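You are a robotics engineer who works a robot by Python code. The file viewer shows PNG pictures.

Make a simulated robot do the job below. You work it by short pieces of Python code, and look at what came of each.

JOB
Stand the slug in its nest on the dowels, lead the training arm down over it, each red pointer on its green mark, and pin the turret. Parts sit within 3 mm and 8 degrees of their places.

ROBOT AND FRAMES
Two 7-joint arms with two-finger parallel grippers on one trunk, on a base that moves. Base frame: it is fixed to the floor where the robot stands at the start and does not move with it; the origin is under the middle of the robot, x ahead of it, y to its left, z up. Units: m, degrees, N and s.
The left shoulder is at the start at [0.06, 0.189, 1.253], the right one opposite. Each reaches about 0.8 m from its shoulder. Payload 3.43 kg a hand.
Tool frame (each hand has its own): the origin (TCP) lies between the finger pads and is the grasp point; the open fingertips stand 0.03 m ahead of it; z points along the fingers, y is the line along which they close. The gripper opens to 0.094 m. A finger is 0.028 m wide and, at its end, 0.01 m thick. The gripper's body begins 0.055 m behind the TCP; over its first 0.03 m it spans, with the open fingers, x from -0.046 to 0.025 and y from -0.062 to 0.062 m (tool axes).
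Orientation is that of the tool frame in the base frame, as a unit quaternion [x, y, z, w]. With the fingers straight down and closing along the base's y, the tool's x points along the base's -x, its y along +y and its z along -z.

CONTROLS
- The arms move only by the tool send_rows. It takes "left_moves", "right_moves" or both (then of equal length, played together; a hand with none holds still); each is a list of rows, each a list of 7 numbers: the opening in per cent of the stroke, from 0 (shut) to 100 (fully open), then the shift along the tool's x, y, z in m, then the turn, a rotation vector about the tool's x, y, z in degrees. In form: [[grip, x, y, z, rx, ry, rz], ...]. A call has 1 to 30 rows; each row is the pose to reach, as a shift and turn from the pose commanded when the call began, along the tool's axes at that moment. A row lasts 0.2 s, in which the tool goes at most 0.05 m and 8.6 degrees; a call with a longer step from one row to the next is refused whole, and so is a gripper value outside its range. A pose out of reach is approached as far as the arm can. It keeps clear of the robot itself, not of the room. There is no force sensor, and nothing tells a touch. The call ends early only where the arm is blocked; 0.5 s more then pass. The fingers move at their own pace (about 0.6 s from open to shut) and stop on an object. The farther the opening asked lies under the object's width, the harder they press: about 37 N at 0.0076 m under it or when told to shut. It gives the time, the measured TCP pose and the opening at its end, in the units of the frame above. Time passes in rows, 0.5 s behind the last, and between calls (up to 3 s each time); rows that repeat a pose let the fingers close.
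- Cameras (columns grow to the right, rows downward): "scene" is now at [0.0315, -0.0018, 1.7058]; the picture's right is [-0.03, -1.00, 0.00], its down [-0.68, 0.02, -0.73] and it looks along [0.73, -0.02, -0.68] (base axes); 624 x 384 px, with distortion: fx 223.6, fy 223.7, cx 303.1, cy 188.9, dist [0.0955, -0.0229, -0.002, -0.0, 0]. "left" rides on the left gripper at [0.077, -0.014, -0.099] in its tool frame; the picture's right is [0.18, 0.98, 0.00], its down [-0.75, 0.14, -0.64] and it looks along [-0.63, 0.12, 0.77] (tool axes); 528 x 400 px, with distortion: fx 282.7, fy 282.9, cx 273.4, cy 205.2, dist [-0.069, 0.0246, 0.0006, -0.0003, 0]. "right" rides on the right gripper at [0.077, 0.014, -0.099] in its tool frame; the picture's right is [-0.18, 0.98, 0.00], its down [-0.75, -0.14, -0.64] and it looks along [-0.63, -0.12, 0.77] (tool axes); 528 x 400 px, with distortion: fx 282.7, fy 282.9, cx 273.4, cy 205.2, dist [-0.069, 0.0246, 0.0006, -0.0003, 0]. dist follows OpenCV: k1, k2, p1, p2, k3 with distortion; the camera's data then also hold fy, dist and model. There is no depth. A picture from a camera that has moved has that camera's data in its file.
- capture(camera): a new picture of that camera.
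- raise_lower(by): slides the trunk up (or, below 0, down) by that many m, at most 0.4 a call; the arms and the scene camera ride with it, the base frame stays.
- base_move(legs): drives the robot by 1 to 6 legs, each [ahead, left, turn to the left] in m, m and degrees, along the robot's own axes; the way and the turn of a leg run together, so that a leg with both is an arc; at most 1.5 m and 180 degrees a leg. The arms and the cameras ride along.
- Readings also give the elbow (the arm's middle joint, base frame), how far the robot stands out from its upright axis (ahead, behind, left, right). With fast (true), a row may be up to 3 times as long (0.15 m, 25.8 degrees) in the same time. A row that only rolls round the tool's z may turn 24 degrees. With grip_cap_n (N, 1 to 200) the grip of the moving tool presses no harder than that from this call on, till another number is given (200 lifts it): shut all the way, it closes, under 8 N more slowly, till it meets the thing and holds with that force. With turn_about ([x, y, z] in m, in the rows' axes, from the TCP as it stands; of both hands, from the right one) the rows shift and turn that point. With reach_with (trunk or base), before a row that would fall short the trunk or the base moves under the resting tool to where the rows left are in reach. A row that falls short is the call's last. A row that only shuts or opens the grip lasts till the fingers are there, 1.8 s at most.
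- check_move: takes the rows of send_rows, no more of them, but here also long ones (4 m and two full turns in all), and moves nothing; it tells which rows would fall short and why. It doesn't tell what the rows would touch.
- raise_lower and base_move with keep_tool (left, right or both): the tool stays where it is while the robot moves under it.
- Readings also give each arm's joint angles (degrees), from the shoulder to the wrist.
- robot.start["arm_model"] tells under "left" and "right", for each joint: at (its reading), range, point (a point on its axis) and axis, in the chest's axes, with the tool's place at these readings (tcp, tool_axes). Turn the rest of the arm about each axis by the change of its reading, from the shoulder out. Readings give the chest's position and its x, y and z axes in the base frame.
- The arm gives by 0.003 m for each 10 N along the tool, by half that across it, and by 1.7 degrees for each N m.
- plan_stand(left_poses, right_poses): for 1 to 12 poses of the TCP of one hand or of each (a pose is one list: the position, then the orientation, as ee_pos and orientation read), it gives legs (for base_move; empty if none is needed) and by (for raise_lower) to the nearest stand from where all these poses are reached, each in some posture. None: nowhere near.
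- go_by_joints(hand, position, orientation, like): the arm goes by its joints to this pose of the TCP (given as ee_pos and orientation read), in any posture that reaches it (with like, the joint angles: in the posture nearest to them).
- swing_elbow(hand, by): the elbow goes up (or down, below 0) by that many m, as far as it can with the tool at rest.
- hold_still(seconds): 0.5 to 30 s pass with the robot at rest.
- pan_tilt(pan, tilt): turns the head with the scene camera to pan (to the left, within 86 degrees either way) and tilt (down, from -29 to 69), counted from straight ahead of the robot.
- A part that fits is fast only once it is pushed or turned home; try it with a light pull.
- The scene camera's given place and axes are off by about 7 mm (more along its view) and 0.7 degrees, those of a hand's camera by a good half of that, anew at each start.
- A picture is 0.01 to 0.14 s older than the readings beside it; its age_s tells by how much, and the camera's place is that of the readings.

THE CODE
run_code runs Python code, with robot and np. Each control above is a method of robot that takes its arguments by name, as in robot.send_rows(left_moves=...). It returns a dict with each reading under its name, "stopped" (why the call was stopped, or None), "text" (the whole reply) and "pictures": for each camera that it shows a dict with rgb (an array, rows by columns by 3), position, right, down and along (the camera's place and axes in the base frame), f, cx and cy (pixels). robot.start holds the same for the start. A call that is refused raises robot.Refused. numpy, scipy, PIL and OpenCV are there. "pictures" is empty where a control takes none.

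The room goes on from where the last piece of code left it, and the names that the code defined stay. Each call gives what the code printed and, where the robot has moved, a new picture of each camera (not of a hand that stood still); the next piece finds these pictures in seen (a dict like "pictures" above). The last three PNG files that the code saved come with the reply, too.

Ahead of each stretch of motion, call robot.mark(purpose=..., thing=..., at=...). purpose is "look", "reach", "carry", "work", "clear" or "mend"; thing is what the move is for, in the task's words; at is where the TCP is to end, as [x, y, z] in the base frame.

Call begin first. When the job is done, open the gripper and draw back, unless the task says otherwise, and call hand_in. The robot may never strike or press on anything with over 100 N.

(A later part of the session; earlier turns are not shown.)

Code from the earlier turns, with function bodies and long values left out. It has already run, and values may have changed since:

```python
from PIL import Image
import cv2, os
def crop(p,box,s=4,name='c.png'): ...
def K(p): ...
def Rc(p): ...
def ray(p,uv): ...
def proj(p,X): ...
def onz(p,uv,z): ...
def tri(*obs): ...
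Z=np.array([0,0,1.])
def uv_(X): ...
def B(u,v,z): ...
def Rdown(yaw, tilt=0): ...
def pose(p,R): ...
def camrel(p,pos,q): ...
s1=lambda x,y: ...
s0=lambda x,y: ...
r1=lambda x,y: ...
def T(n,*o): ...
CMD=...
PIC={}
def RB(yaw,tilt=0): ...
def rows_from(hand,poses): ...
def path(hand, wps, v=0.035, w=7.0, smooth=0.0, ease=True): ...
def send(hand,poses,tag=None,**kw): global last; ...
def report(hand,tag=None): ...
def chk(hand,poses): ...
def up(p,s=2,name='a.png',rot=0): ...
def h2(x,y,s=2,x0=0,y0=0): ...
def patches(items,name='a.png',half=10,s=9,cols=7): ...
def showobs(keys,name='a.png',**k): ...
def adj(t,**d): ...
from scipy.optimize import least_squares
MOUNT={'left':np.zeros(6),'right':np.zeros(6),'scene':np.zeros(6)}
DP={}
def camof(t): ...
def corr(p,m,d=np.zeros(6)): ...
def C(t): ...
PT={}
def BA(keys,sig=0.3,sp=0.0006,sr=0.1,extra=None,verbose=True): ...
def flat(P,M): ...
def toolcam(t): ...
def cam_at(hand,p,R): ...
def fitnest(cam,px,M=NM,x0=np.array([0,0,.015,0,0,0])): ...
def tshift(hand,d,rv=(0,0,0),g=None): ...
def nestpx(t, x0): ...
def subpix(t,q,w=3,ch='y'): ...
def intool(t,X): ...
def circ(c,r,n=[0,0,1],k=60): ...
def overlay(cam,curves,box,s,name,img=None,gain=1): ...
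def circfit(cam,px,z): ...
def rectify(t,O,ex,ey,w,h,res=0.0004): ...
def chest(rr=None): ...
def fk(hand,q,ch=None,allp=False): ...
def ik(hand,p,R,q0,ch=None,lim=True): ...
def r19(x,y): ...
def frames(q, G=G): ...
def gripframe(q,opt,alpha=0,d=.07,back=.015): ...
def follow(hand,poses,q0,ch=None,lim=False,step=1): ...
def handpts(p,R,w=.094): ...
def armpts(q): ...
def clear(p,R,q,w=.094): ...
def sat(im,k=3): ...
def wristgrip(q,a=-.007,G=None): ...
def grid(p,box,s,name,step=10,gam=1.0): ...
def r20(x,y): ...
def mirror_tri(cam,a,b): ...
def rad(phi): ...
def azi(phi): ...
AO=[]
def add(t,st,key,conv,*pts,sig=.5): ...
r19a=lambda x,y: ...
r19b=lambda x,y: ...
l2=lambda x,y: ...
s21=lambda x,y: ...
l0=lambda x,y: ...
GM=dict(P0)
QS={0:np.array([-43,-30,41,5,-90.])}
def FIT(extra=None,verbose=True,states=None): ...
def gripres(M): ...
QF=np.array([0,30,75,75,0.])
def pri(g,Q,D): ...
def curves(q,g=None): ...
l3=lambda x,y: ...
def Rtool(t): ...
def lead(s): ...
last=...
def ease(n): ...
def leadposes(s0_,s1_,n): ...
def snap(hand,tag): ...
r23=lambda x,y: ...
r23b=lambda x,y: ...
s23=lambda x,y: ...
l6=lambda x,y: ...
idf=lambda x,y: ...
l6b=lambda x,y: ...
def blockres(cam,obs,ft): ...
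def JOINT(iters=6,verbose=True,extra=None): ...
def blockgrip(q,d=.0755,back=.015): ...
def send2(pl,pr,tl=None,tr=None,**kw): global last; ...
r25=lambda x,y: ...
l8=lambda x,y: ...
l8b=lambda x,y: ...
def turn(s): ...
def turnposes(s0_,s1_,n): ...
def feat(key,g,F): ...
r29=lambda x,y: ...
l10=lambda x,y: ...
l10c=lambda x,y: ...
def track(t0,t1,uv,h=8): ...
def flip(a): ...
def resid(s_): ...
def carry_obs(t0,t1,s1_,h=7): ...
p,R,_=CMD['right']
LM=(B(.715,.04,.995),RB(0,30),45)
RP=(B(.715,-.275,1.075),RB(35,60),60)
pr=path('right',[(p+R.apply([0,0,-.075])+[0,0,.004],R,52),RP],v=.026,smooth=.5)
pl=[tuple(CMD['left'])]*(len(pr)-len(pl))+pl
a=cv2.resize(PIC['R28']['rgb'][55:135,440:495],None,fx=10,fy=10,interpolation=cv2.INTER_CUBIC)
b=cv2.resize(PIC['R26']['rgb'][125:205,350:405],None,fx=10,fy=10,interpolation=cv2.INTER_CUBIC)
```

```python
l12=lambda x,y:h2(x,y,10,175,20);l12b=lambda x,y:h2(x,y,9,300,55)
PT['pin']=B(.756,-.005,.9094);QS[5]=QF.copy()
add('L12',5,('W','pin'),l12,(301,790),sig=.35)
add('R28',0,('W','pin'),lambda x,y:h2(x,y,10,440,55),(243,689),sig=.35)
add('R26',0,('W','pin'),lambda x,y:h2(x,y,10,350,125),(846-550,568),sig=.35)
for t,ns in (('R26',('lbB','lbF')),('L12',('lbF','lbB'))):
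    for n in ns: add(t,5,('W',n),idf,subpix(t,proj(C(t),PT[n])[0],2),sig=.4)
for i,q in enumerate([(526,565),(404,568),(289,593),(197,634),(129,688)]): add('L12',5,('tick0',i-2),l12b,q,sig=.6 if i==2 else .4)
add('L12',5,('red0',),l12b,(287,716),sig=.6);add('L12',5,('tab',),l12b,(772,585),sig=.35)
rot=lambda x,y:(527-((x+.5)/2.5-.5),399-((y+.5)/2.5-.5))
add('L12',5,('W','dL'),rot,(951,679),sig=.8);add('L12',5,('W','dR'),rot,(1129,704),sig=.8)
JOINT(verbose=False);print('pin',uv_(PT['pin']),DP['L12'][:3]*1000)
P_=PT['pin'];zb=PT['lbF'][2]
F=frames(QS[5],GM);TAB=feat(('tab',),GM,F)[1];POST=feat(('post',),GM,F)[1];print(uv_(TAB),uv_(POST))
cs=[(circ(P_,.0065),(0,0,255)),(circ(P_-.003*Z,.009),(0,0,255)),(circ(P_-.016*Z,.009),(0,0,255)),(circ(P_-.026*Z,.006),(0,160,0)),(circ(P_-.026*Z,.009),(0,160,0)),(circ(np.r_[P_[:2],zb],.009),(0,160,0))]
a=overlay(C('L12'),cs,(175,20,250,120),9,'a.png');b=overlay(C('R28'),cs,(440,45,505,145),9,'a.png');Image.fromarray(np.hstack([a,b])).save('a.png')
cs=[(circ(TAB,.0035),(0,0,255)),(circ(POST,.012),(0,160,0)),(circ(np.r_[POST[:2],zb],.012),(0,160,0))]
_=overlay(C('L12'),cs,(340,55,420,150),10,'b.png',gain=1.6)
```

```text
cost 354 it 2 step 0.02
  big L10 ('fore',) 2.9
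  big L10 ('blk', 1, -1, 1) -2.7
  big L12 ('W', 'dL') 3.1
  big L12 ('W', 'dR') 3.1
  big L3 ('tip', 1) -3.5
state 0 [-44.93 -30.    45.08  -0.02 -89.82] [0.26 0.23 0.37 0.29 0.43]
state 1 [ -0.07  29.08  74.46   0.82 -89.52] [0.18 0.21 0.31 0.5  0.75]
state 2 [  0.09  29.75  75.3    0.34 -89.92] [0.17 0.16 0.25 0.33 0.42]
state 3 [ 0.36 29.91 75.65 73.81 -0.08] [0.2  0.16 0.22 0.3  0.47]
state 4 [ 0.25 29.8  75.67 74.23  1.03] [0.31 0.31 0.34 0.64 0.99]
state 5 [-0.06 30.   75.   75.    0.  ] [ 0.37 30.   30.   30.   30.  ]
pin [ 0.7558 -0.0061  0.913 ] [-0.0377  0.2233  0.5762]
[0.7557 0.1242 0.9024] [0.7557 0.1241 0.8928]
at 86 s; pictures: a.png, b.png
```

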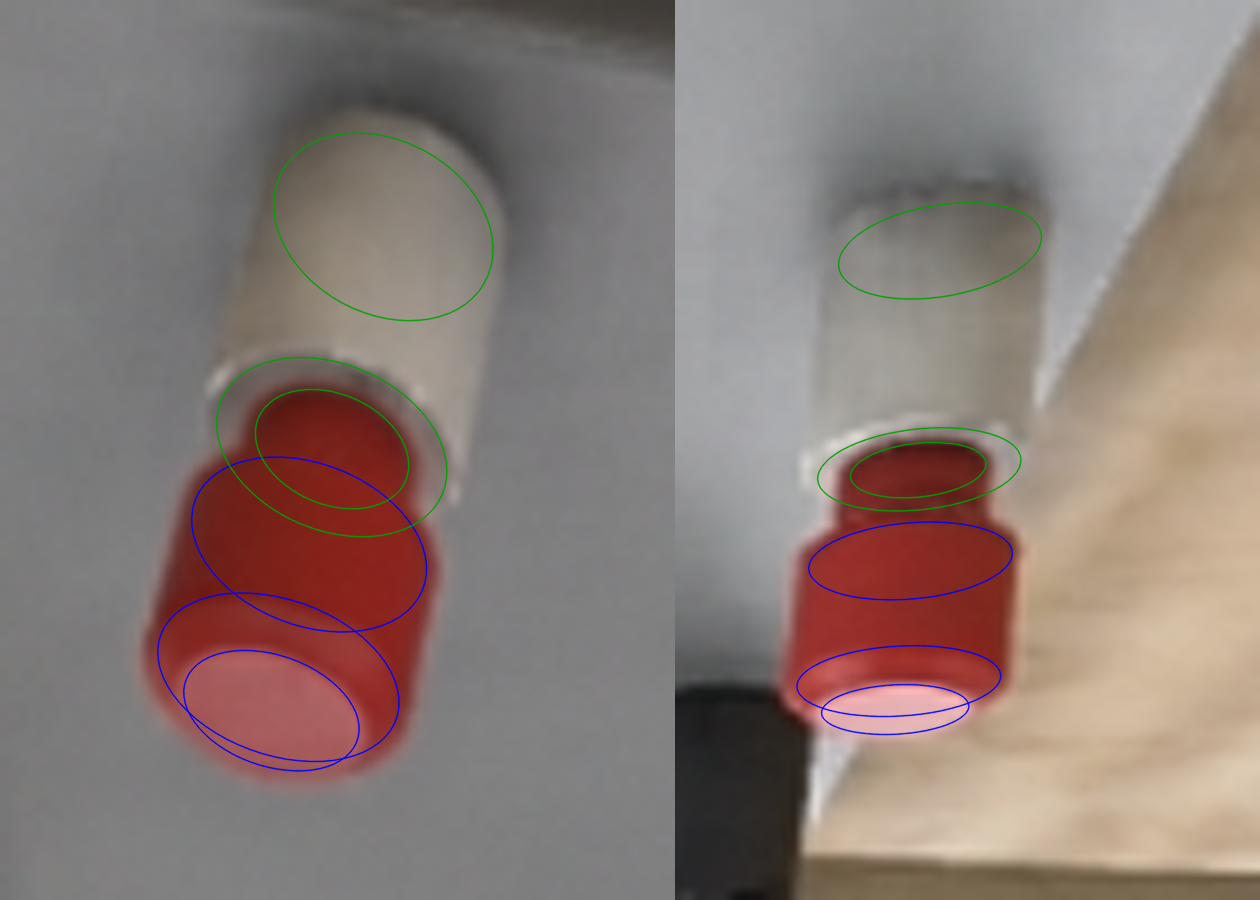

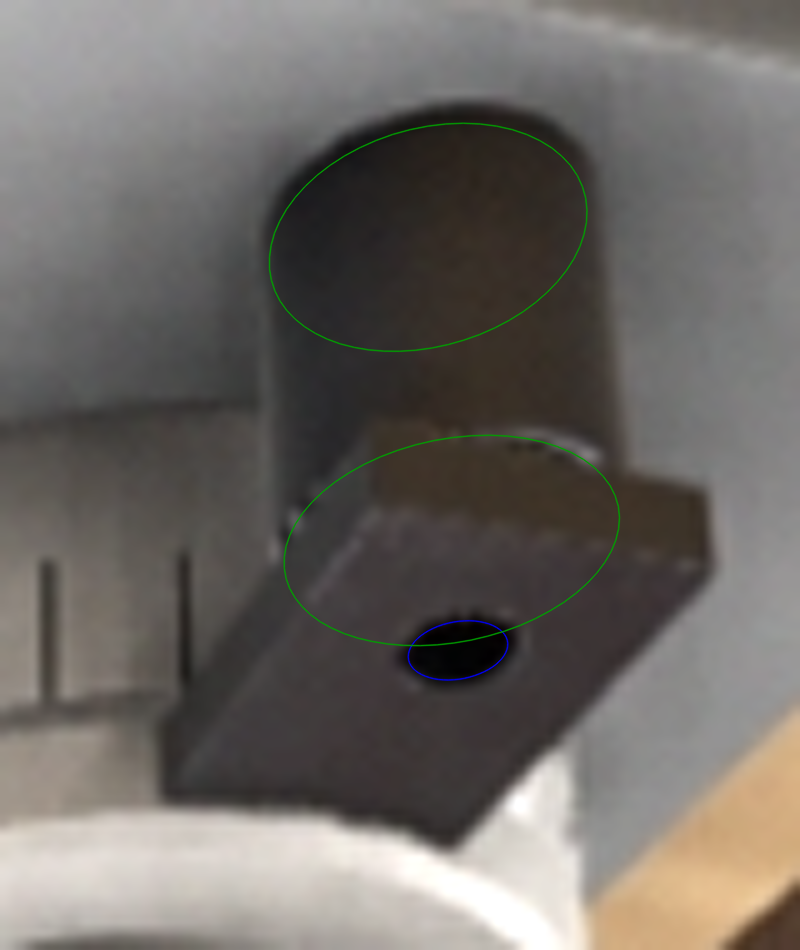

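```python
RP_=RB(0,30);PG=np.array([.003,0,.021])
Pk=PT['pin']-.009*Z
gpos=Pk-RP_.apply(PG);offL=B(.0008,0,.0008)
robot.mark(purpose="reach",thing="pin",at=[float(x) for x in gpos])
send('left',path('left',[(gpos-offL+RP_.apply([0,0,-.03]),RP_,42)],v=.02),'L13')
cs=[(circ(P_,.007),(0,0,255)),(circ(P_-.003*Z,.01),(0,0,255)),(circ(P_-.016*Z,.01),(0,0,255)),(circ(P_-.026*Z,.01),(0,160,0)),(circ(np.r_[P_[:2],.862],.01),(0,160,0))]
_=overlay(C('L13'),cs,(200,30,340,170),7,'a.png');print(intool('L13',Pk))
```

```text
L13 left t 87.1 uvz [ 0.7336 -0.0056  0.9484] err mm [ 1.5  0.5 -0.5] rot err [0.4  0.07 0.27] w 0.0404 q [-22.8, 32.8, 40.2, 104.6, 24.9, -27.9, -2.6]
[ 0.0033 -0.0002  0.0481]
at 87 s; pictures: scene, left, a.png
```

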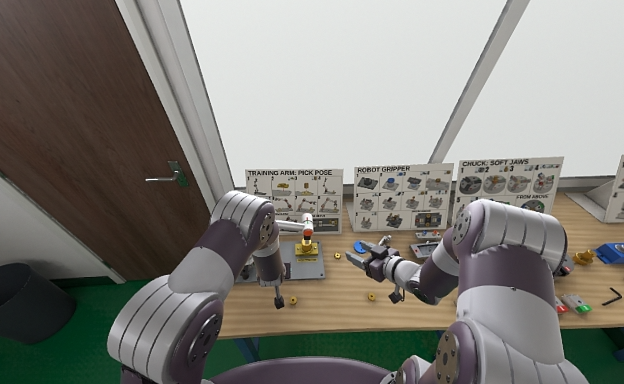

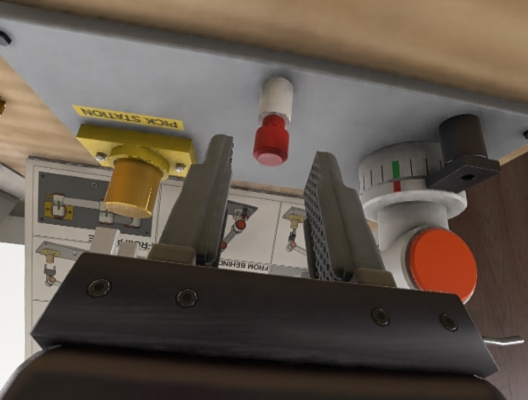

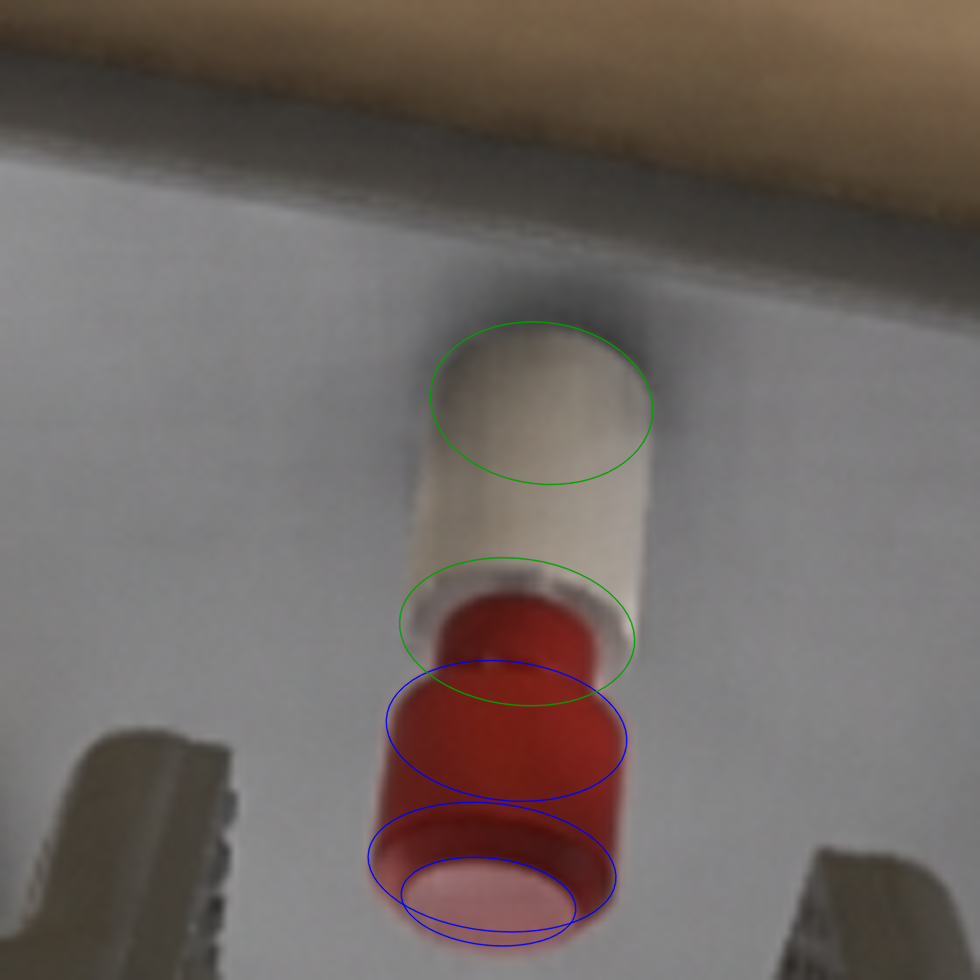

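```python
a=tshift('left',[0,.0002,.028],g=36)
send('left',path('left',[a],v=.014)+[a,(a[0],a[1],0),(a[0],a[1],0)],'L14')
PIN0=CMD['left'][0].copy()
robot.mark(purpose="carry",thing="pin",at=[float(x) for x in PIN0+(TAB-(PT['pin']-.026*Z))])
send('left',path('left',[(PIN0+.05*Z,CMD['left'][1],0)],v=.014),'L15')
a=PIC['L14']['rgb'][60:230,210:330];b=PIC['L15']['rgb'][60:230,210:330]
up({'rgb':np.hstack([a,b])},6,'a.png')
```

```text
L14 left t 88.9 uvz [ 0.7463 -0.0069  0.926 ] err mm [ 0.1 -1.   1.3] rot err [-0.13  0.26  0.13] w 0.0186 q [-21.4, 37.8, 40.4, 99.3, 22.7, -27.6, -1.6]
L15 left t 90.5 uvz [ 0.7485 -0.006   0.9738] err mm [ 2.4 -0.1 -0.9] rot err [-0.13  0.26  0.13] w 0.0186 q [-21.4, 29.8, 37.0, 105.9, 27.0, -23.1, -6.4]
at 91 s; pictures: scene, left, a.png
```

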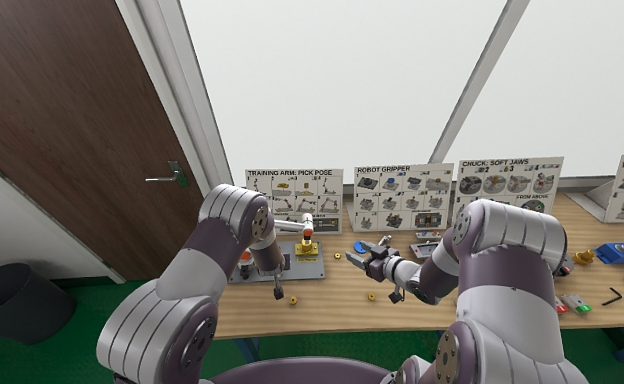

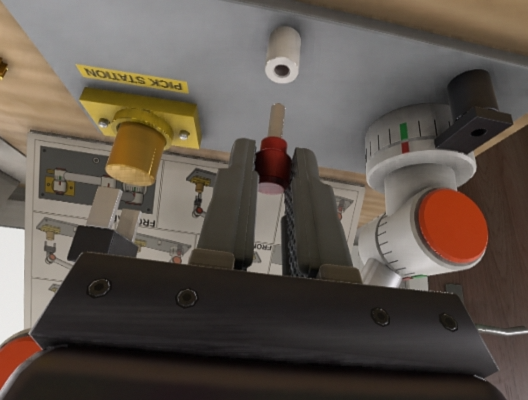

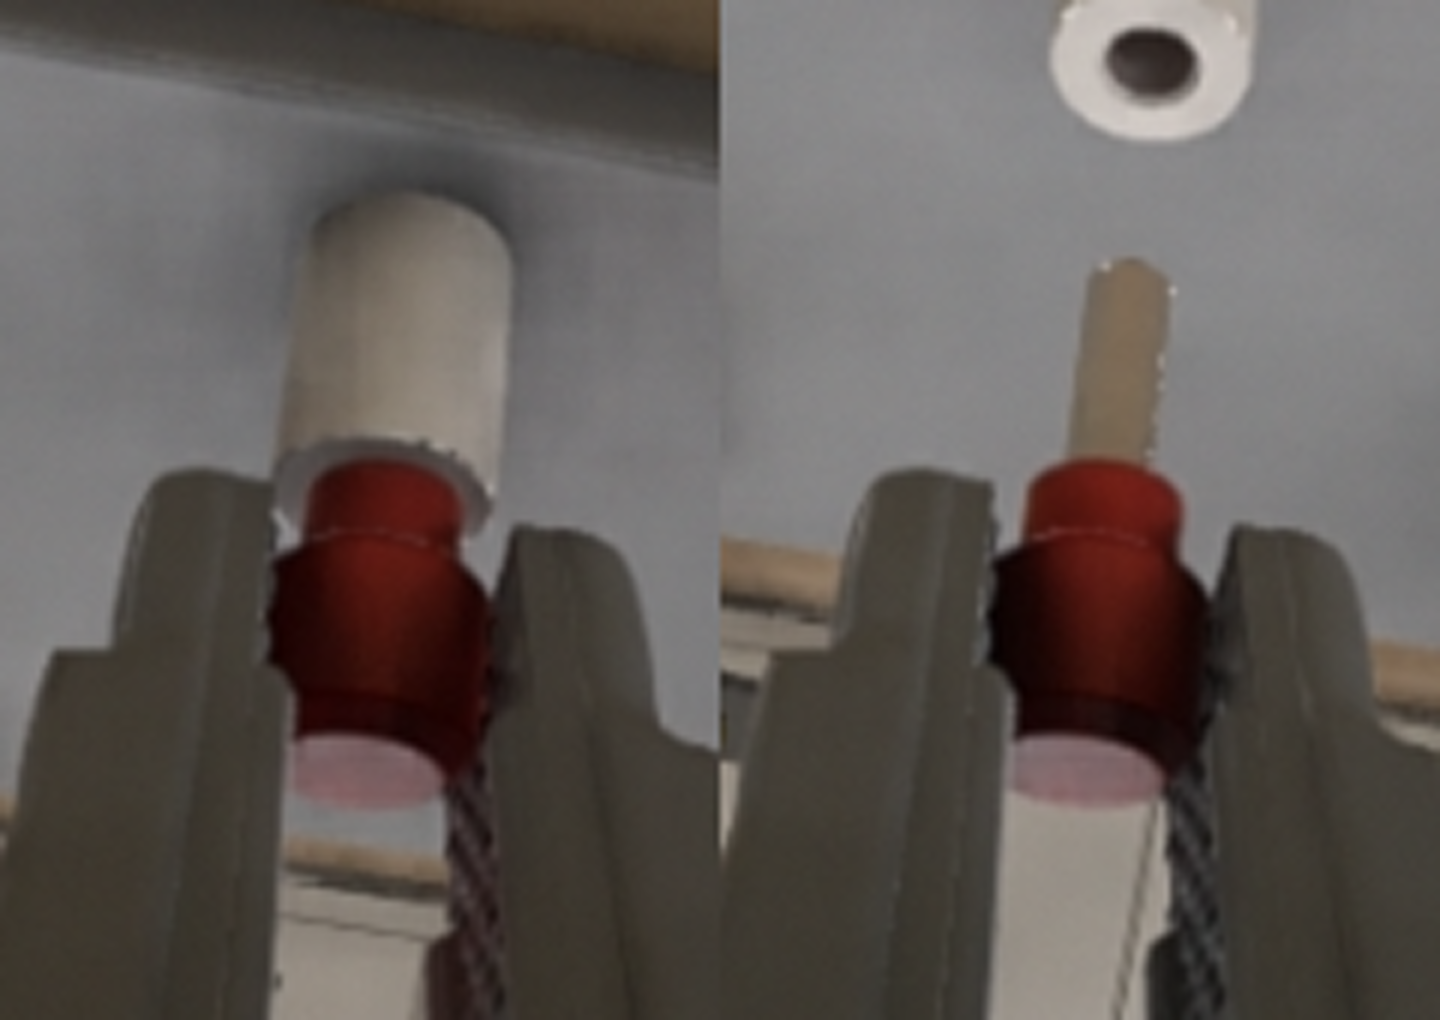

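```python
dxy=TAB-PT['pin'];dxy[2]=0
tg=PIN0+dxy+.0435*Z
send('left',path('left',[(PIN0+.9*dxy+.051*Z,CMD['left'][1],0),(tg,CMD['left'][1],0)],v=.022,smooth=.5),'L16')
grid(PIC['L16'],(215,40,345,200),7,'a.png',gam=.6)
grid(PIC['L15'],(430,55,525,160),9,'b.png',gam=.55)
grid(PIC['L13'],(420,105,510,200),9,'c.png',gam=.55)
```

```text
L16 left t 92.6 uvz [0.7447 0.1238 0.9686] err mm [-1.3 -0.6  0.4] rot err [-0.13  0.26  0.13] w 0.0186 q [3.5, 26.6, 42.5, 107.0, -4.4, -26.0, 0.8]
at 93 s; pictures: scene, left, a.png, b.png, c.png
```

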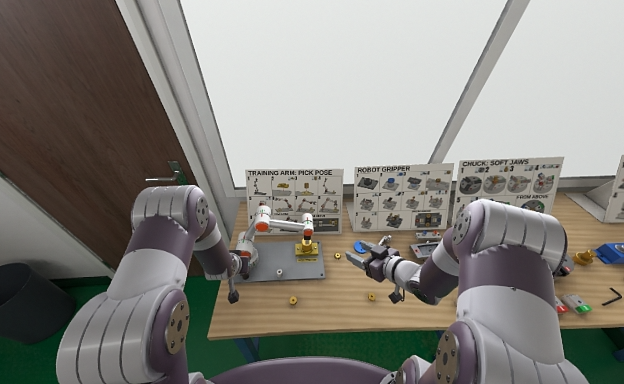

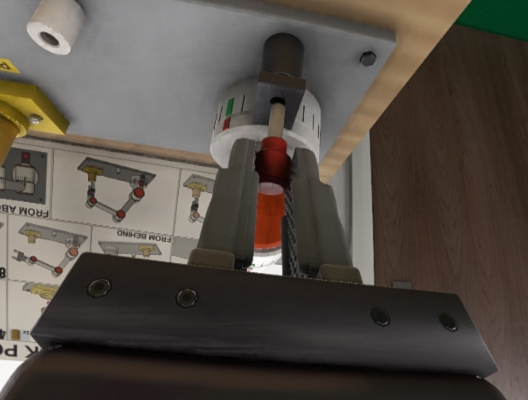

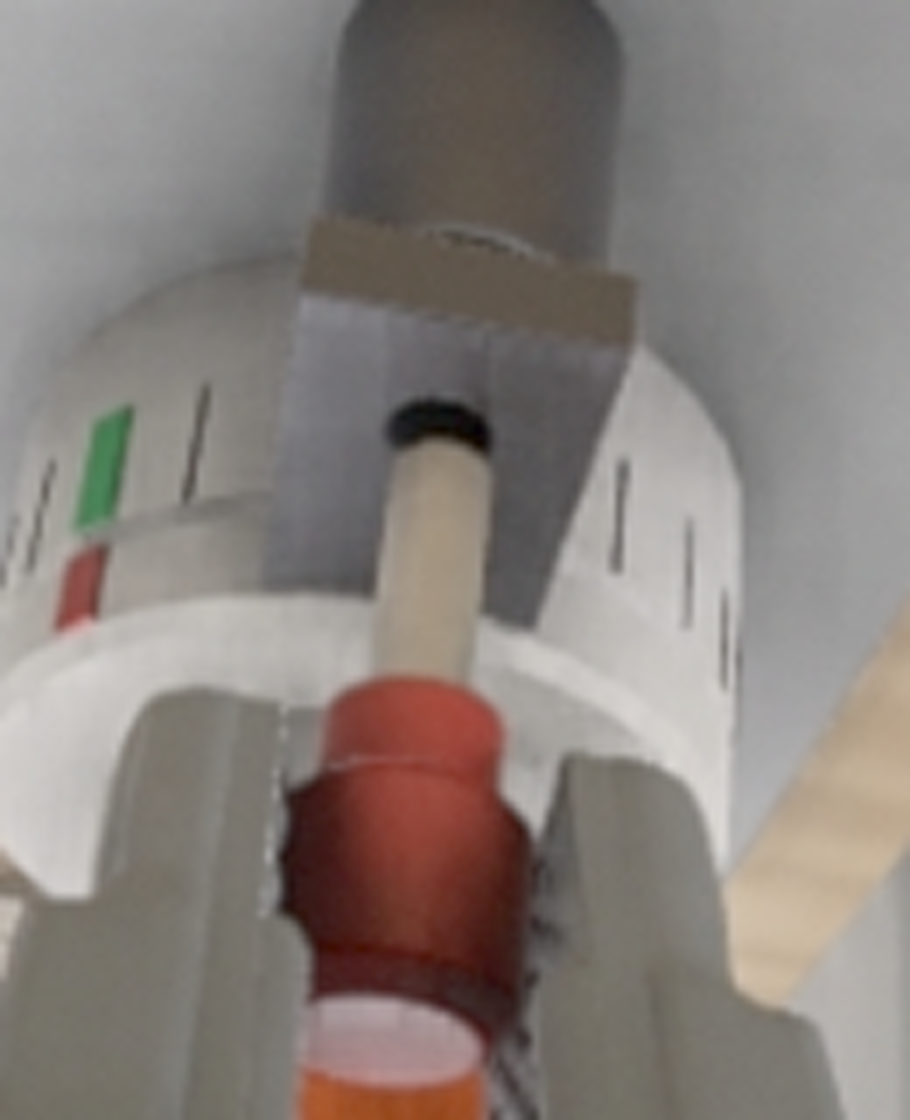

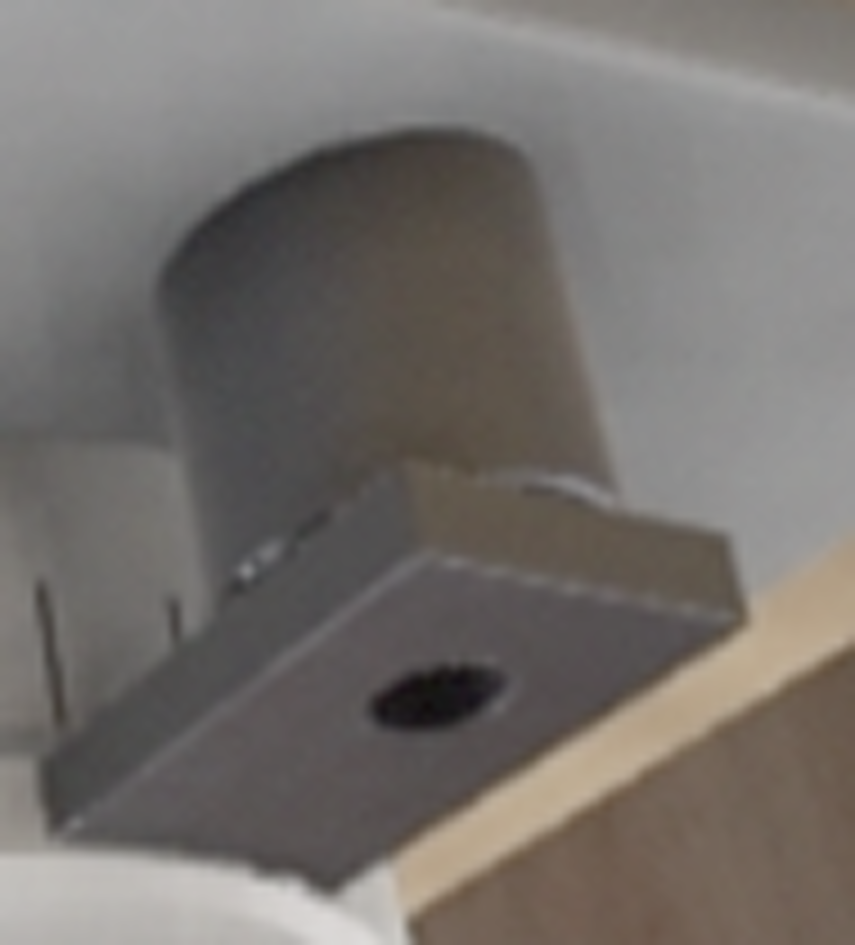

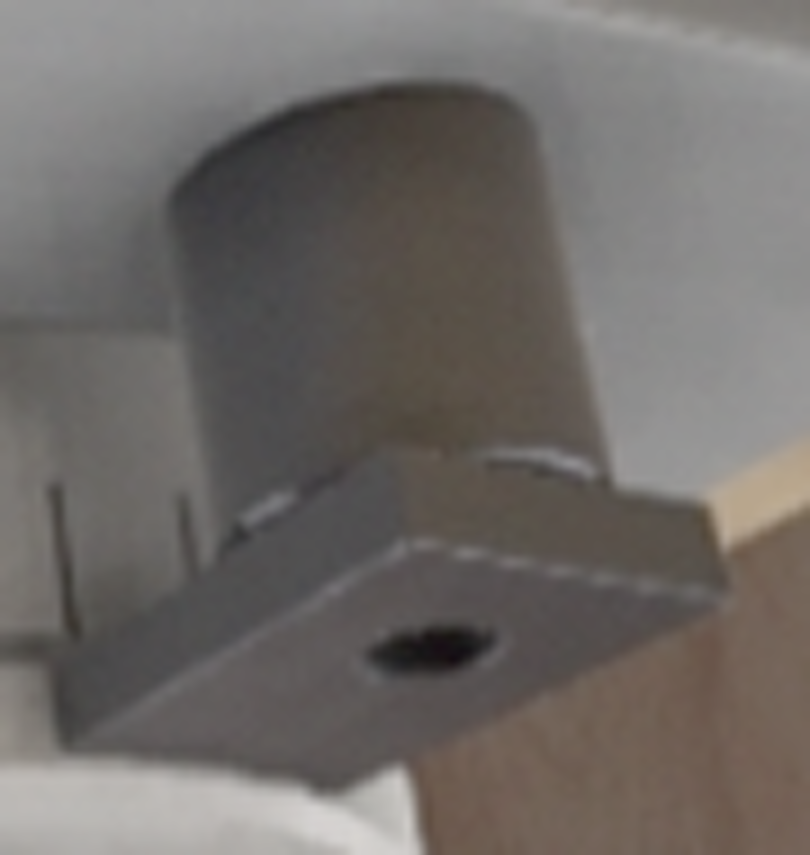

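```python
l16=lambda x,y:h2(x,y,7,215,40);l15=lambda x,y:h2(x,y,9,430,55);l13=lambda x,y:h2(x,y,9,420,105)
new={'L12':dict(tH=l12b(772,585),tA=l12b(703,452),tB=l12b(1001,512),tC=l12b(697,380),tD=l12b(997,441),tG=l12b(289,593)),
 'L13':dict(tH=l13(432,650),tA=l13(410,540),tB=l13(733,602),tC=l13(392,447),tD=l13(714,508),pin=h2(492,905,7,200,30)),
 'L15':dict(tH=l15(436,697),tA=l15(424,553),tB=l15(749,620),tC=l15(402,460),tD=l15(729,537),hold=h2(1152-720,64,6,210,60)),
 'L16':dict(tH=l16(440,427),tA=l16(301,293),tB=l16(634,346),tC=l16(313,218),tD=l16(638,277),tG=l16(104,468)),
 'L14':dict(pin=h2(367,770,6,210,60))}
for t in new:
    for n,uv in new[t].items():
        if n not in PT: PT[n]=TAB.copy() if n!='hold' else PT['pin']-.026*Z
        add(t,5,('W',n),idf,uv,sig=.4)
for t in ('L13','L14','L15'):
    for n in ('lbB','lbF'): add(t,5,('W',n),idf,subpix(t,proj(C(t),PT[n])[0],3),sig=.4)
JOINT(verbose=False)
it=[(t+n,PIC[t],proj(C(t),PT[n])[0]) for t,n in (('L14','tH'),('L14','tA'),('L14','tB'),('L14','tG'),('L13','tG'),('L15','tG'),('L16','hold'),('L14','lbB'),('L14','lbF'),('L14','pin'))]
patches(it,'a.png',half=14,s=9,cols=5)
for n in ('tH','tA','tB','pin','hold'): print(n,uv_(PT[n]))
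```

```text
cost 395 it 3 step 0.01
  big L10 ('fore',) 3.0
  big L10 ('blk', 1, -1, 1) -2.8
  big L12 ('W', 'dL') 2.9
  big L12 ('W', 'dR') 3.0
  big L14 ('W', 'lbB') -4.4
  big L14 ('W', 'lbF') 3.4
  big L3 ('tip', 1) -3.5
  big R29 ('slugc',) -2.8
state 0 [-44.9  -29.99  45.04   0.01 -89.88] [0.25 0.23 0.37 0.29 0.43]
state 1 [ -0.06  29.03  74.57   0.75 -89.55] [0.18 0.2  0.31 0.5  0.75]
state 2 [  0.11  29.72  75.29   0.35 -89.93] [0.16 0.16 0.25 0.33 0.42]
state 3 [ 0.36 29.89 75.62 73.83 -0.09] [0.2  0.16 0.22 0.3  0.47]
state 4 [ 0.27 29.76 75.66 74.24  1.04] [0.31 0.31 0.34 0.64 0.99]
state 5 [ 0.05 30.   75.   75.    0.  ] [ 0.36 30.   30.   30.   30.  ]
tH [0.7572 0.1248 0.9011]
tA [0.7448 0.1119 0.9011]
tB [0.7445 0.1378 0.9007]
pin [ 0.7558 -0.0061  0.9134]
hold [ 0.7564 -0.0062  0.8875]
at 93 s; pictures: a.png
```

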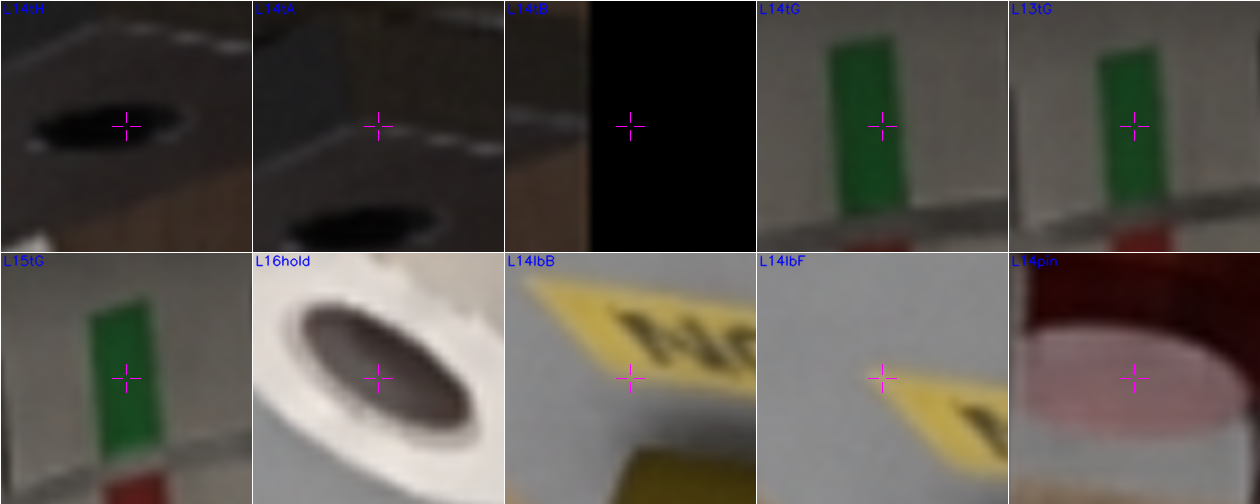

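```python
AO[:]=[a for a in AO if not(a[0]=='L14' and a[2][1] in('lbB','lbF'))]
for (t,n),o in {('L14','tH'):(-18,0),('L14','tA'):(-17,-3),('L14','tG'):(-15,1),('L13','tG'):(0,4),('L15','tG'):(0,2),('L16','hold'):(3,-4),('L14','lbB'):(-8,3),('L14','lbF'):(-20,-10)}.items():
    add(t,5,('W',n),idf,tuple(proj(C(t),PT[n])[0]+np.array(o)/9),sig=.5 if n[0]!='l' else .9)
JOINT(verbose=False)
for n in ('tH','pin','hold'): print(n,uv_(PT[n]))
top=intool('L14',PT['pin']);dn=Rtool('L14').inv().apply(-Z);H=intool('L16',PT['tH']);w=H-top
print('top',top,'dir',dn,'along',w@dn,'off (tool)',w-(w@dn)*dn,'off uvz mm',uv_(Rtool('L16').apply(w-(w@dn)*dn))*1000)
tc=toolcam('L16')
cs=[(circ(top,.007,dn),(0,0,255)),(circ(top+.026*dn,.0068,dn),(0,0,255)),(circ(top+.047*dn,.00375,dn),(0,0,255)),(circ(top+.0485*dn,.0025,dn),(0,0,255)),(circ(top+(w@dn)*dn,.0041,dn),(255,0,255))]
_=overlay(tc,cs,(245,80,310,200),9,'a.png',gain=1.6)
```

```text
cost 389 it 2 step 0.01
  big L10 ('fore',) 2.9
  big L10 ('blk', 1, -1, 1) -2.8
  big L12 ('W', 'dL') 2.9
  big L12 ('W', 'dR') 2.9
  big L3 ('tip', 1) -3.5
state 0 [-44.9  -29.98  45.01   0.01 -89.87] [0.25 0.23 0.37 0.29 0.43]
state 1 [ -0.06  29.04  74.55   0.76 -89.55] [0.18 0.2  0.31 0.5  0.75]
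state 2 [  0.11  29.72  75.29   0.36 -89.93] [0.16 0.16 0.25 0.33 0.42]
state 3 [ 0.38 29.88 75.64 73.84 -0.08] [0.2  0.16 0.22 0.3  0.47]
state 4 [ 0.28 29.76 75.65 74.25  1.05] [0.31 0.31 0.34 0.64 0.99]
state 5 [ 0.06 30.   75.   75.    0.  ] [ 0.36 30.   30.   30.   30.  ]
tH [0.7578 0.1252 0.9006]
pin [ 0.7557 -0.006   0.9133]
hold [ 0.757  -0.0064  0.8868]
top [-0.002   0.0008  0.0142] dir [0.4963 0.003  0.8682] along 0.05716708192972573 off (tool) [-0.0038 -0.0009  0.0022] off uvz mm [ 4.4155 -0.9111 -0.0022]
at 93 s; pictures: a.png
```

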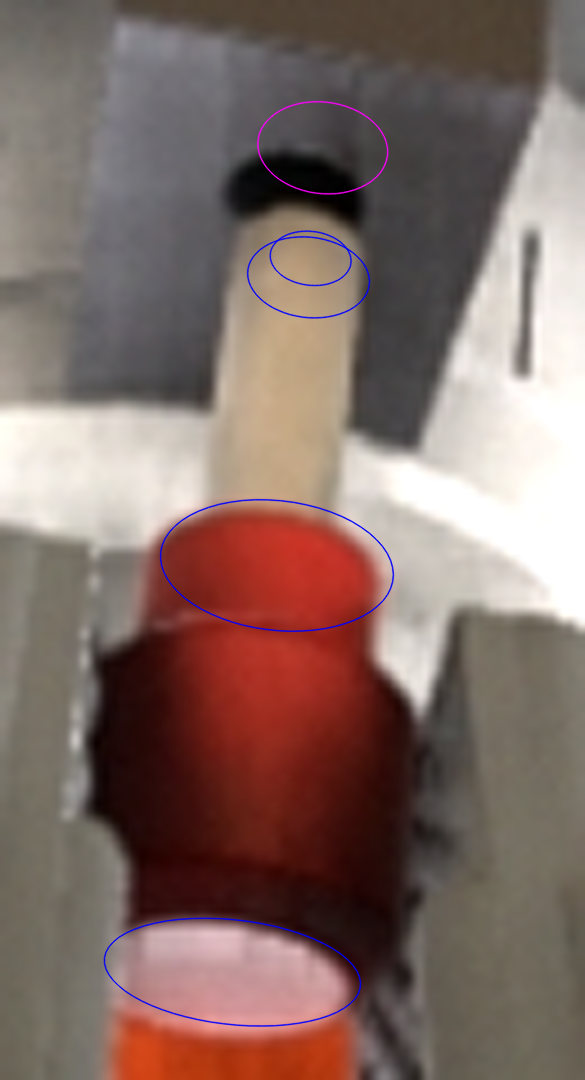

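```python
keys=['L12','L13','L14','L15','L16']
sift=cv2.SIFT_create(contrastThreshold=0.015)
def gmask(t):
    m=np.full((400,528),255,np.uint8)
    cv2.fillPoly(m,[np.array([(0,345),(25,335),(75,245),(465,288),(505,375),(528,380),(528,400),(0,400)])],0)
    if t in('L12','L13'): cv2.fillPoly(m,[np.array([(208,128),(240,130),(225,275),(135,265)]),np.array([(310,145),(340,148),(405,295),(300,285)])],0)
    else: cv2.fillPoly(m,[np.array([(228,132),(262,130),(265,98),(292,98),(295,142),(320,148),(368,290),(178,268)])],0)
    return m
FE={}
for t in keys:
    g=cv2.cvtColor(PIC[t]['rgb'],cv2.COLOR_RGB2GRAY);g=(255*(g/255.)**.7).astype(np.uint8)
    g2=cv2.resize(g,None,fx=2,fy=2,interpolation=cv2.INTER_CUBIC)
    kp,ds=sift.detectAndCompute(g2,cv2.resize(gmask(t),None,fx=2,fy=2));FE[t]=(np.array([h2(k.pt[0]-.25,k.pt[1]-.25) for k in kp]),ds)
MT=[];bf=cv2.BFMatcher()
for i,a in enumerate(keys):
    for b in keys[i+1:]:
        ca,cb=C(a),C(b);n=0
        for m1,m2 in bf.knnMatch(FE[a][1],FE[b][1],k=2):
            if m1.distance<.75*m2.distance:
                pa,pb=FE[a][0][m1.queryIdx],FE[b][0][m1.trainIdx];X,e=tri((ca,pa),(cb,pb));dd=np.linalg.norm(X-ca['position'])
                if (X-ca['position'])@ca['along']>.08 and e[0]/dd*283<1.8: MT.append((a,b,pa,pb));n+=1
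        print(a,b,n,end='; ')
MAN={}
for t,s_,k,uv,sg in AO:
    if t in keys and k[0]=='W' and k[1] in('tH','tA','tB','tC','tD','tG','hold','lbB','lbF'): MAN.setdefault(k[1],{})[t]=uv
def norm(t,uv):
    p=PIC[t];n=cv2.undistortPointsIter(np.array([uv],float).reshape(1,-1,2),K(p),np.array(p['dist'],float),None,None,(3,100,1e-9)).reshape(-1,2);return np.c_[n,np.ones(len(n))]
pairs={}
for a,b,pa,pb in MT: pairs.setdefault((a,b),[]).append((pa,pb))
pairs={k:(norm(k[0],[x[0] for x in v]),norm(k[1],[x[1] for x in v])) for k,v in pairs.items()}
s6=np.r_[[.001]*3,[np.radians(1)]*3]
def camsx(x): return {t:corr(PIC[t],MOUNT['left'],d*s6) for t,d in zip(keys,x.reshape(-1,6))}
def fres(x):
    cs=camsx(x);out=[]
    for (a,b),(na,nb) in pairs.items():
        da=na@Rc(cs[a]).T;db=nb@Rc(cs[b]).T;tt=cs[b]['position']-cs[a]['position']
        m1=np.cross(tt,da);m2=np.cross(tt,db);e=(m1*db).sum(1)
        out.append(e/np.sqrt(((m1@Rc(cs[b]))[:,:2]**2).sum(1)+((m2@Rc(cs[a]))[:,:2]**2).sum(1))*283/.3)
    for n,o in MAN.items():
        if len(o)>1:
            X,_=tri(*[(cs[t],uv) for t,uv in o.items()]);out+=[(proj(cs[t],X)[0]-uv)/.45 for t,uv in o.items()]
    out.append((x.reshape(-1,6)/np.r_[[.9]*3,[.11]*3]).ravel())
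    return np.concatenate(out)
s=least_squares(fres,np.zeros(30),loss='soft_l1',f_scale=1.5);print('\n',np.round(s.x.reshape(-1,6),2),np.median(np.abs(s.fun)))
CS=camsx(s.x);LP={n:tri(*[(CS[t],uv) for t,uv in o.items()])[0] for n,o in MAN.items() if len(o)>1}
for n in LP: print(n,uv_(LP[n]),np.round([np.abs(proj(CS[t],LP[n])[0]-uv).max() for t,uv in MAN[n].items()],1))
def intool2(c,X):
    tc=toolcam('L16');return tc['position']+Rc(tc)@(Rc(c).T@(X-c['position']))
neck=intool2(CS['L14'],LP['hold']);dn=Rc(tc)@Rc(CS['L14']).T@(-Z);H=intool2(CS['L16'],LP['tH']);w=H-neck
print('neck',neck,'along',w@dn,'off mm',uv_(Rtool('L16').apply(w-(w@dn)*dn))*1000)
cs=[(circ(neck-.026*dn,.007,dn),(0,0,255)),(circ(neck,.0068,dn),(0,0,255)),(circ(neck+.022*dn,.00375,dn),(0,0,255)),(circ(neck+(w@dn)*dn,.0041,dn),(255,0,255))]
a=overlay(tc,cs,(245,80,310,200),9,'a.png',gain=1.6);b=overlay(tc,cs[:2]+[(circ(neck,.0097,dn),(0,160,0)),(circ(neck+.025*dn,.01,dn),(0,160,0))],(245,80,310,200),9,'a.png',img=PIC['L14']['rgb'],gain=1.6)
Image.fromarray(np.hstack([a,b])).save('a.png')
```

```text
L12 L13 156; L12 L14 140; L12 L15 211; L12 L16 101; L13 L14 193; L13 L15 181; L13 L16 47; L14 L15 170; L14 L16 22; L15 L16 60; 
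 [[ 1.   -0.17 -0.09  0.03 -0.01  0.07]
 [-0.73 -0.54  0.45 -0.05  0.01 -0.04]
 [-0.2   0.2  -1.07  0.14 -0.04  0.07]
 [-0.66  0.25  0.12 -0.11 -0.01  0.01]
 [ 0.7   0.23  0.39 -0.01  0.04 -0.09]] 0.4830215469370412
lbF [ 0.8154 -0.1601  0.8587] [1.5 0.5 1.1 1. ]
lbB [ 0.8256 -0.1575  0.8609] [1.2 0.3 1.1 0.2]
tH [0.7563 0.124  0.9016] [0.2 0.1 0.1 0.3 0.2]
tA [0.744  0.1112 0.9014] [0.4 0.2 0.2 0.8 0.4]
tB [0.7437 0.1368 0.9011] [0.4 0.5 0.2 0.4]
tC [0.7442 0.1112 0.8939] [0.1 0.1 0.3 0.3]
tD [0.7437 0.1369 0.894 ] [0.2 0.1 0.1 0.1]
tG [0.7909 0.0945 0.884 ] [0.1 0.2 0.1 0.2 0.1]
hold [ 0.7556 -0.0062  0.8876] [0.1 0.1]
neck [0.0106 0.     0.0365] along 0.030165037323621167 off mm [ 2.7035 -0.2473 -0.0043]
at 93 s; pictures: a.png
```

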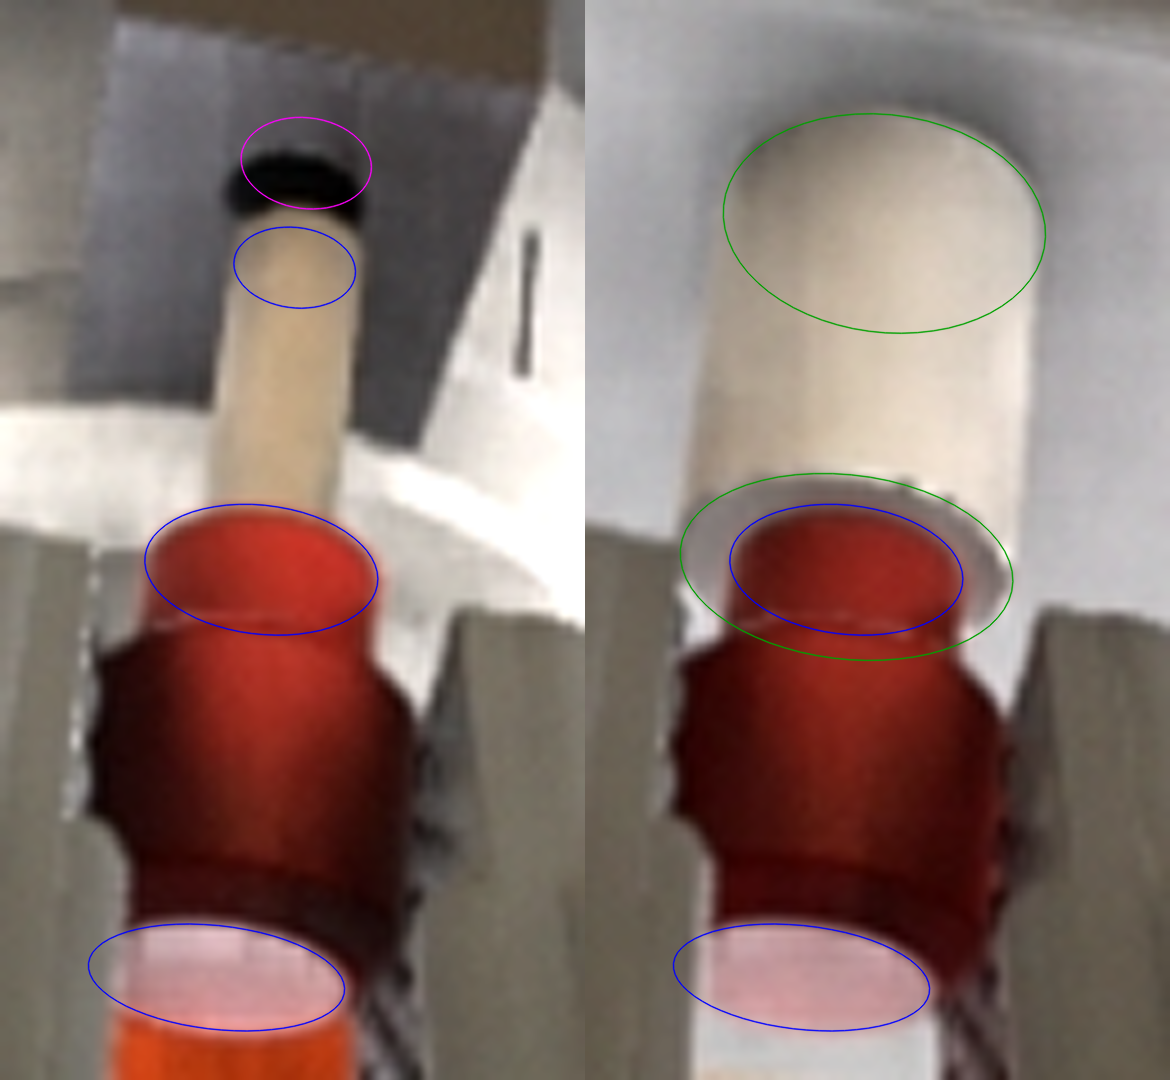

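```python
p,R,_=CMD['left']
send('left',path('left',[(p+B(.0026,-.0003,-.0045),R,0)],v=.004),'L17')
cs=[(circ(neck,.0068,dn),(0,0,255)),(circ(neck+(w@dn-.0045)*dn,.0041,dn),(255,0,255))]
_=overlay(tc,cs,(245,75,315,150),12,'a.png',img=PIC['L17']['rgb'],gain=1.6)
```

```text
L17 left t 93.5 uvz [0.7479 0.125  0.9656] err mm [-0.7  0.9  1.9] rot err [-0.13  0.26  0.13] w 0.0186 q [3.5, 27.7, 42.4, 105.9, -4.3, -25.7, 0.7]
at 94 s; pictures: scene, left, a.png
```

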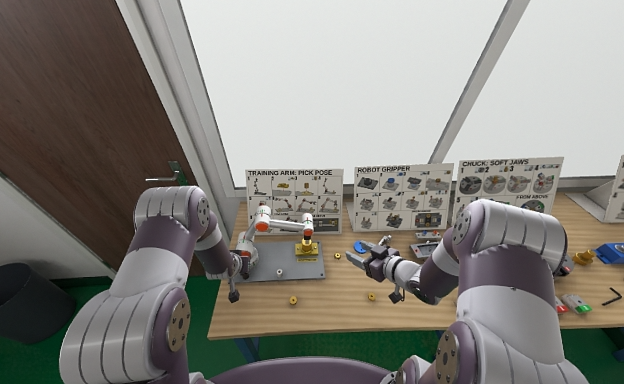

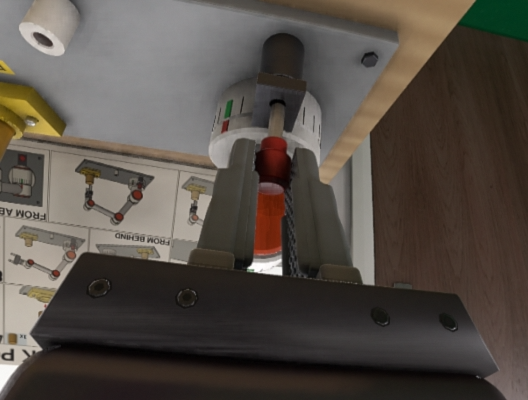

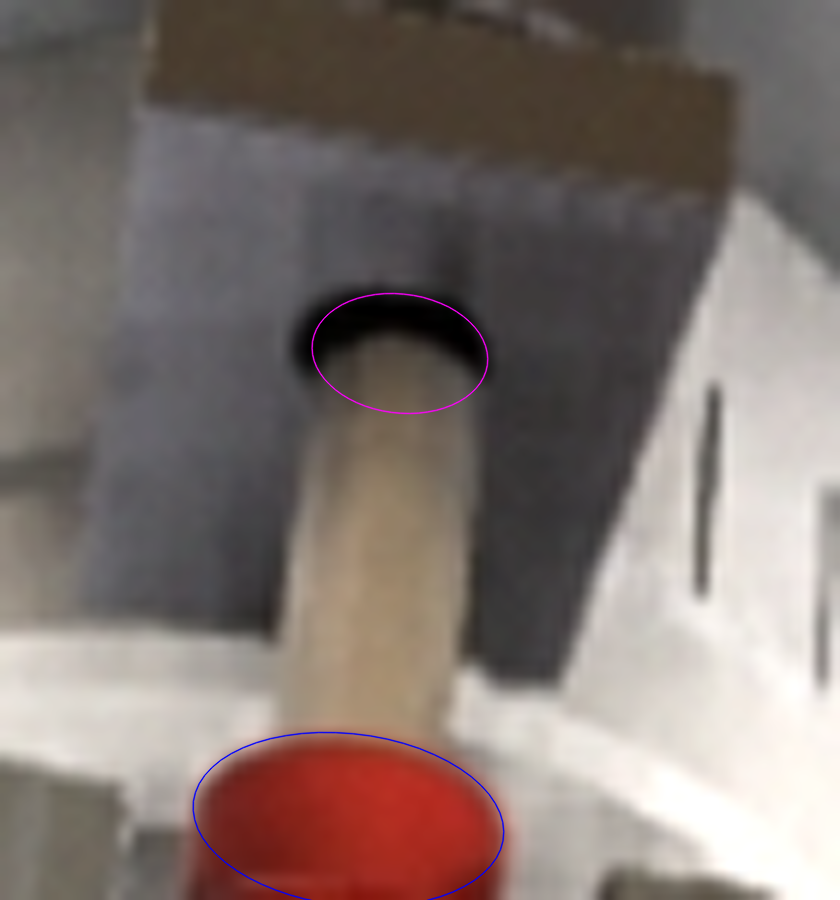

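```python
p,R,_=CMD['left']
robot.mark(purpose="work",thing="pin",at=[float(x) for x in p-.0257*Z])
send('left',path('left',[(p+B(0,-.0002,-.002),R,0),(p+B(0,-.0002,-.0075),R,0)],v=.004),'L18')
cs=[(circ(neck,.0068,dn),(0,0,255)),(circ(neck+(w@dn-.012)*dn,.0041,dn),(255,0,255))]
_=overlay(tc,cs,(245,75,315,200),8,'a.png',img=PIC['L18']['rgb'],gain=1.6)
```

```text
L18 left t 94.6 uvz [0.7481 0.1238 0.9556] err mm [-0.5 -0.1 -0.6] rot err [-0.14  0.99  0.09] w 0.0186 q [3.3, 29.2, 42.8, 104.8, -4.0, -26.0, 0.6]
at 95 s; pictures: scene, left, a.png
```

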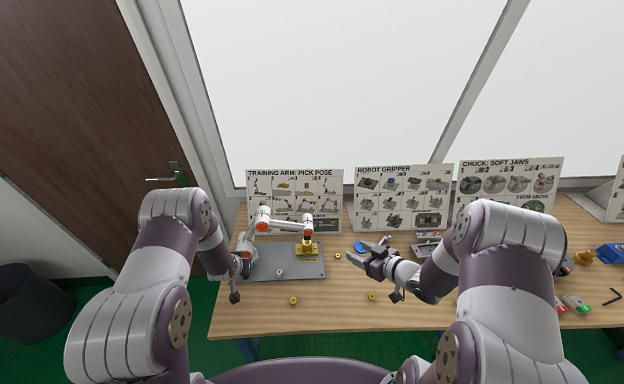

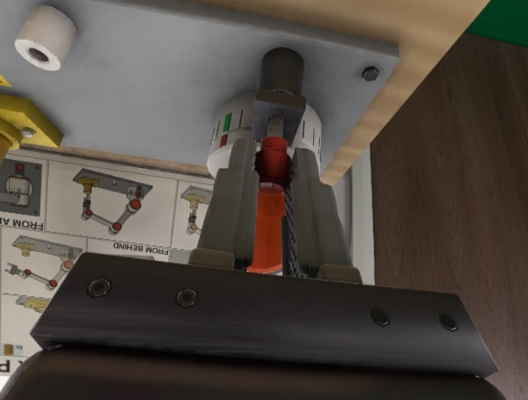

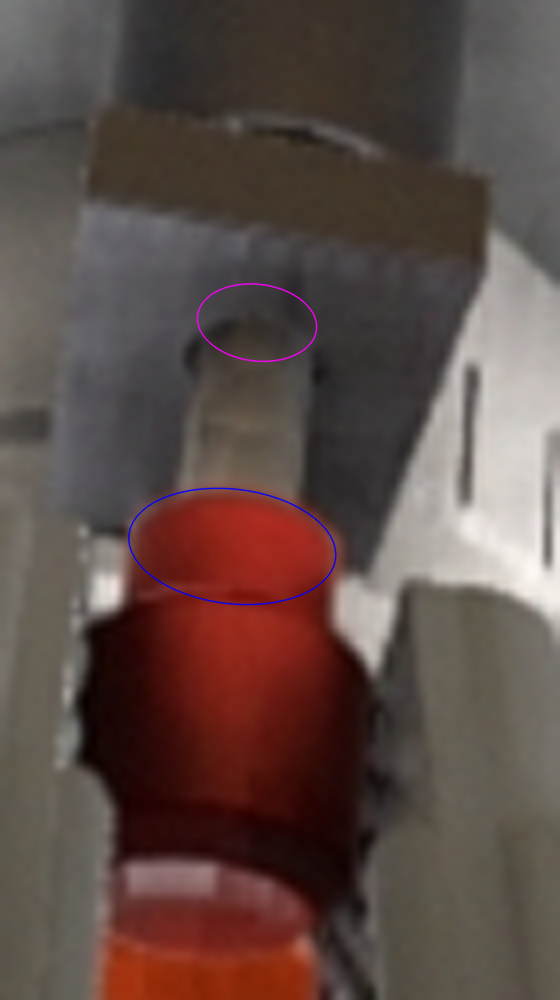

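```python
p,R,_=CMD['left']
send('left',path('left',[(p-.009*Z,R,0)],v=.005),'L19')
e=np.array(last['left_ee_pos'])[2]-CMD['left'][0][2]
if e<.003:
    send('left',path('left',[(p-.0205*Z,R,0)],v=.005),'L20')
t='L20' if 'L20' in PIC else 'L19'
a=PIC['L19']['rgb'][60:210,235:325];b=PIC[t]['rgb'][60:210,235:325]
up({'rgb':(255*(np.hstack([a,b])/255.)**.6).astype(np.uint8)},7,'a.png')
```

```text
L19 left t 95.5 uvz [0.7473 0.1248 0.9461] err mm [-1.3  0.9 -1.1] rot err [-0.17  0.77  0.08] w 0.0186 q [3.4, 30.9, 43.3, 103.6, -4.0, -27.0, 0.6]
L20 left t 96.4 uvz [0.7461 0.1242 0.9399] err mm [-2.5  0.3  4.2] rot err [-0.15  0.15  0.12] w 0.0186 q [3.5, 32.3, 43.7, 102.5, -4.1, -28.3, 0.5]
at 96 s; pictures: scene, left, a.png
```

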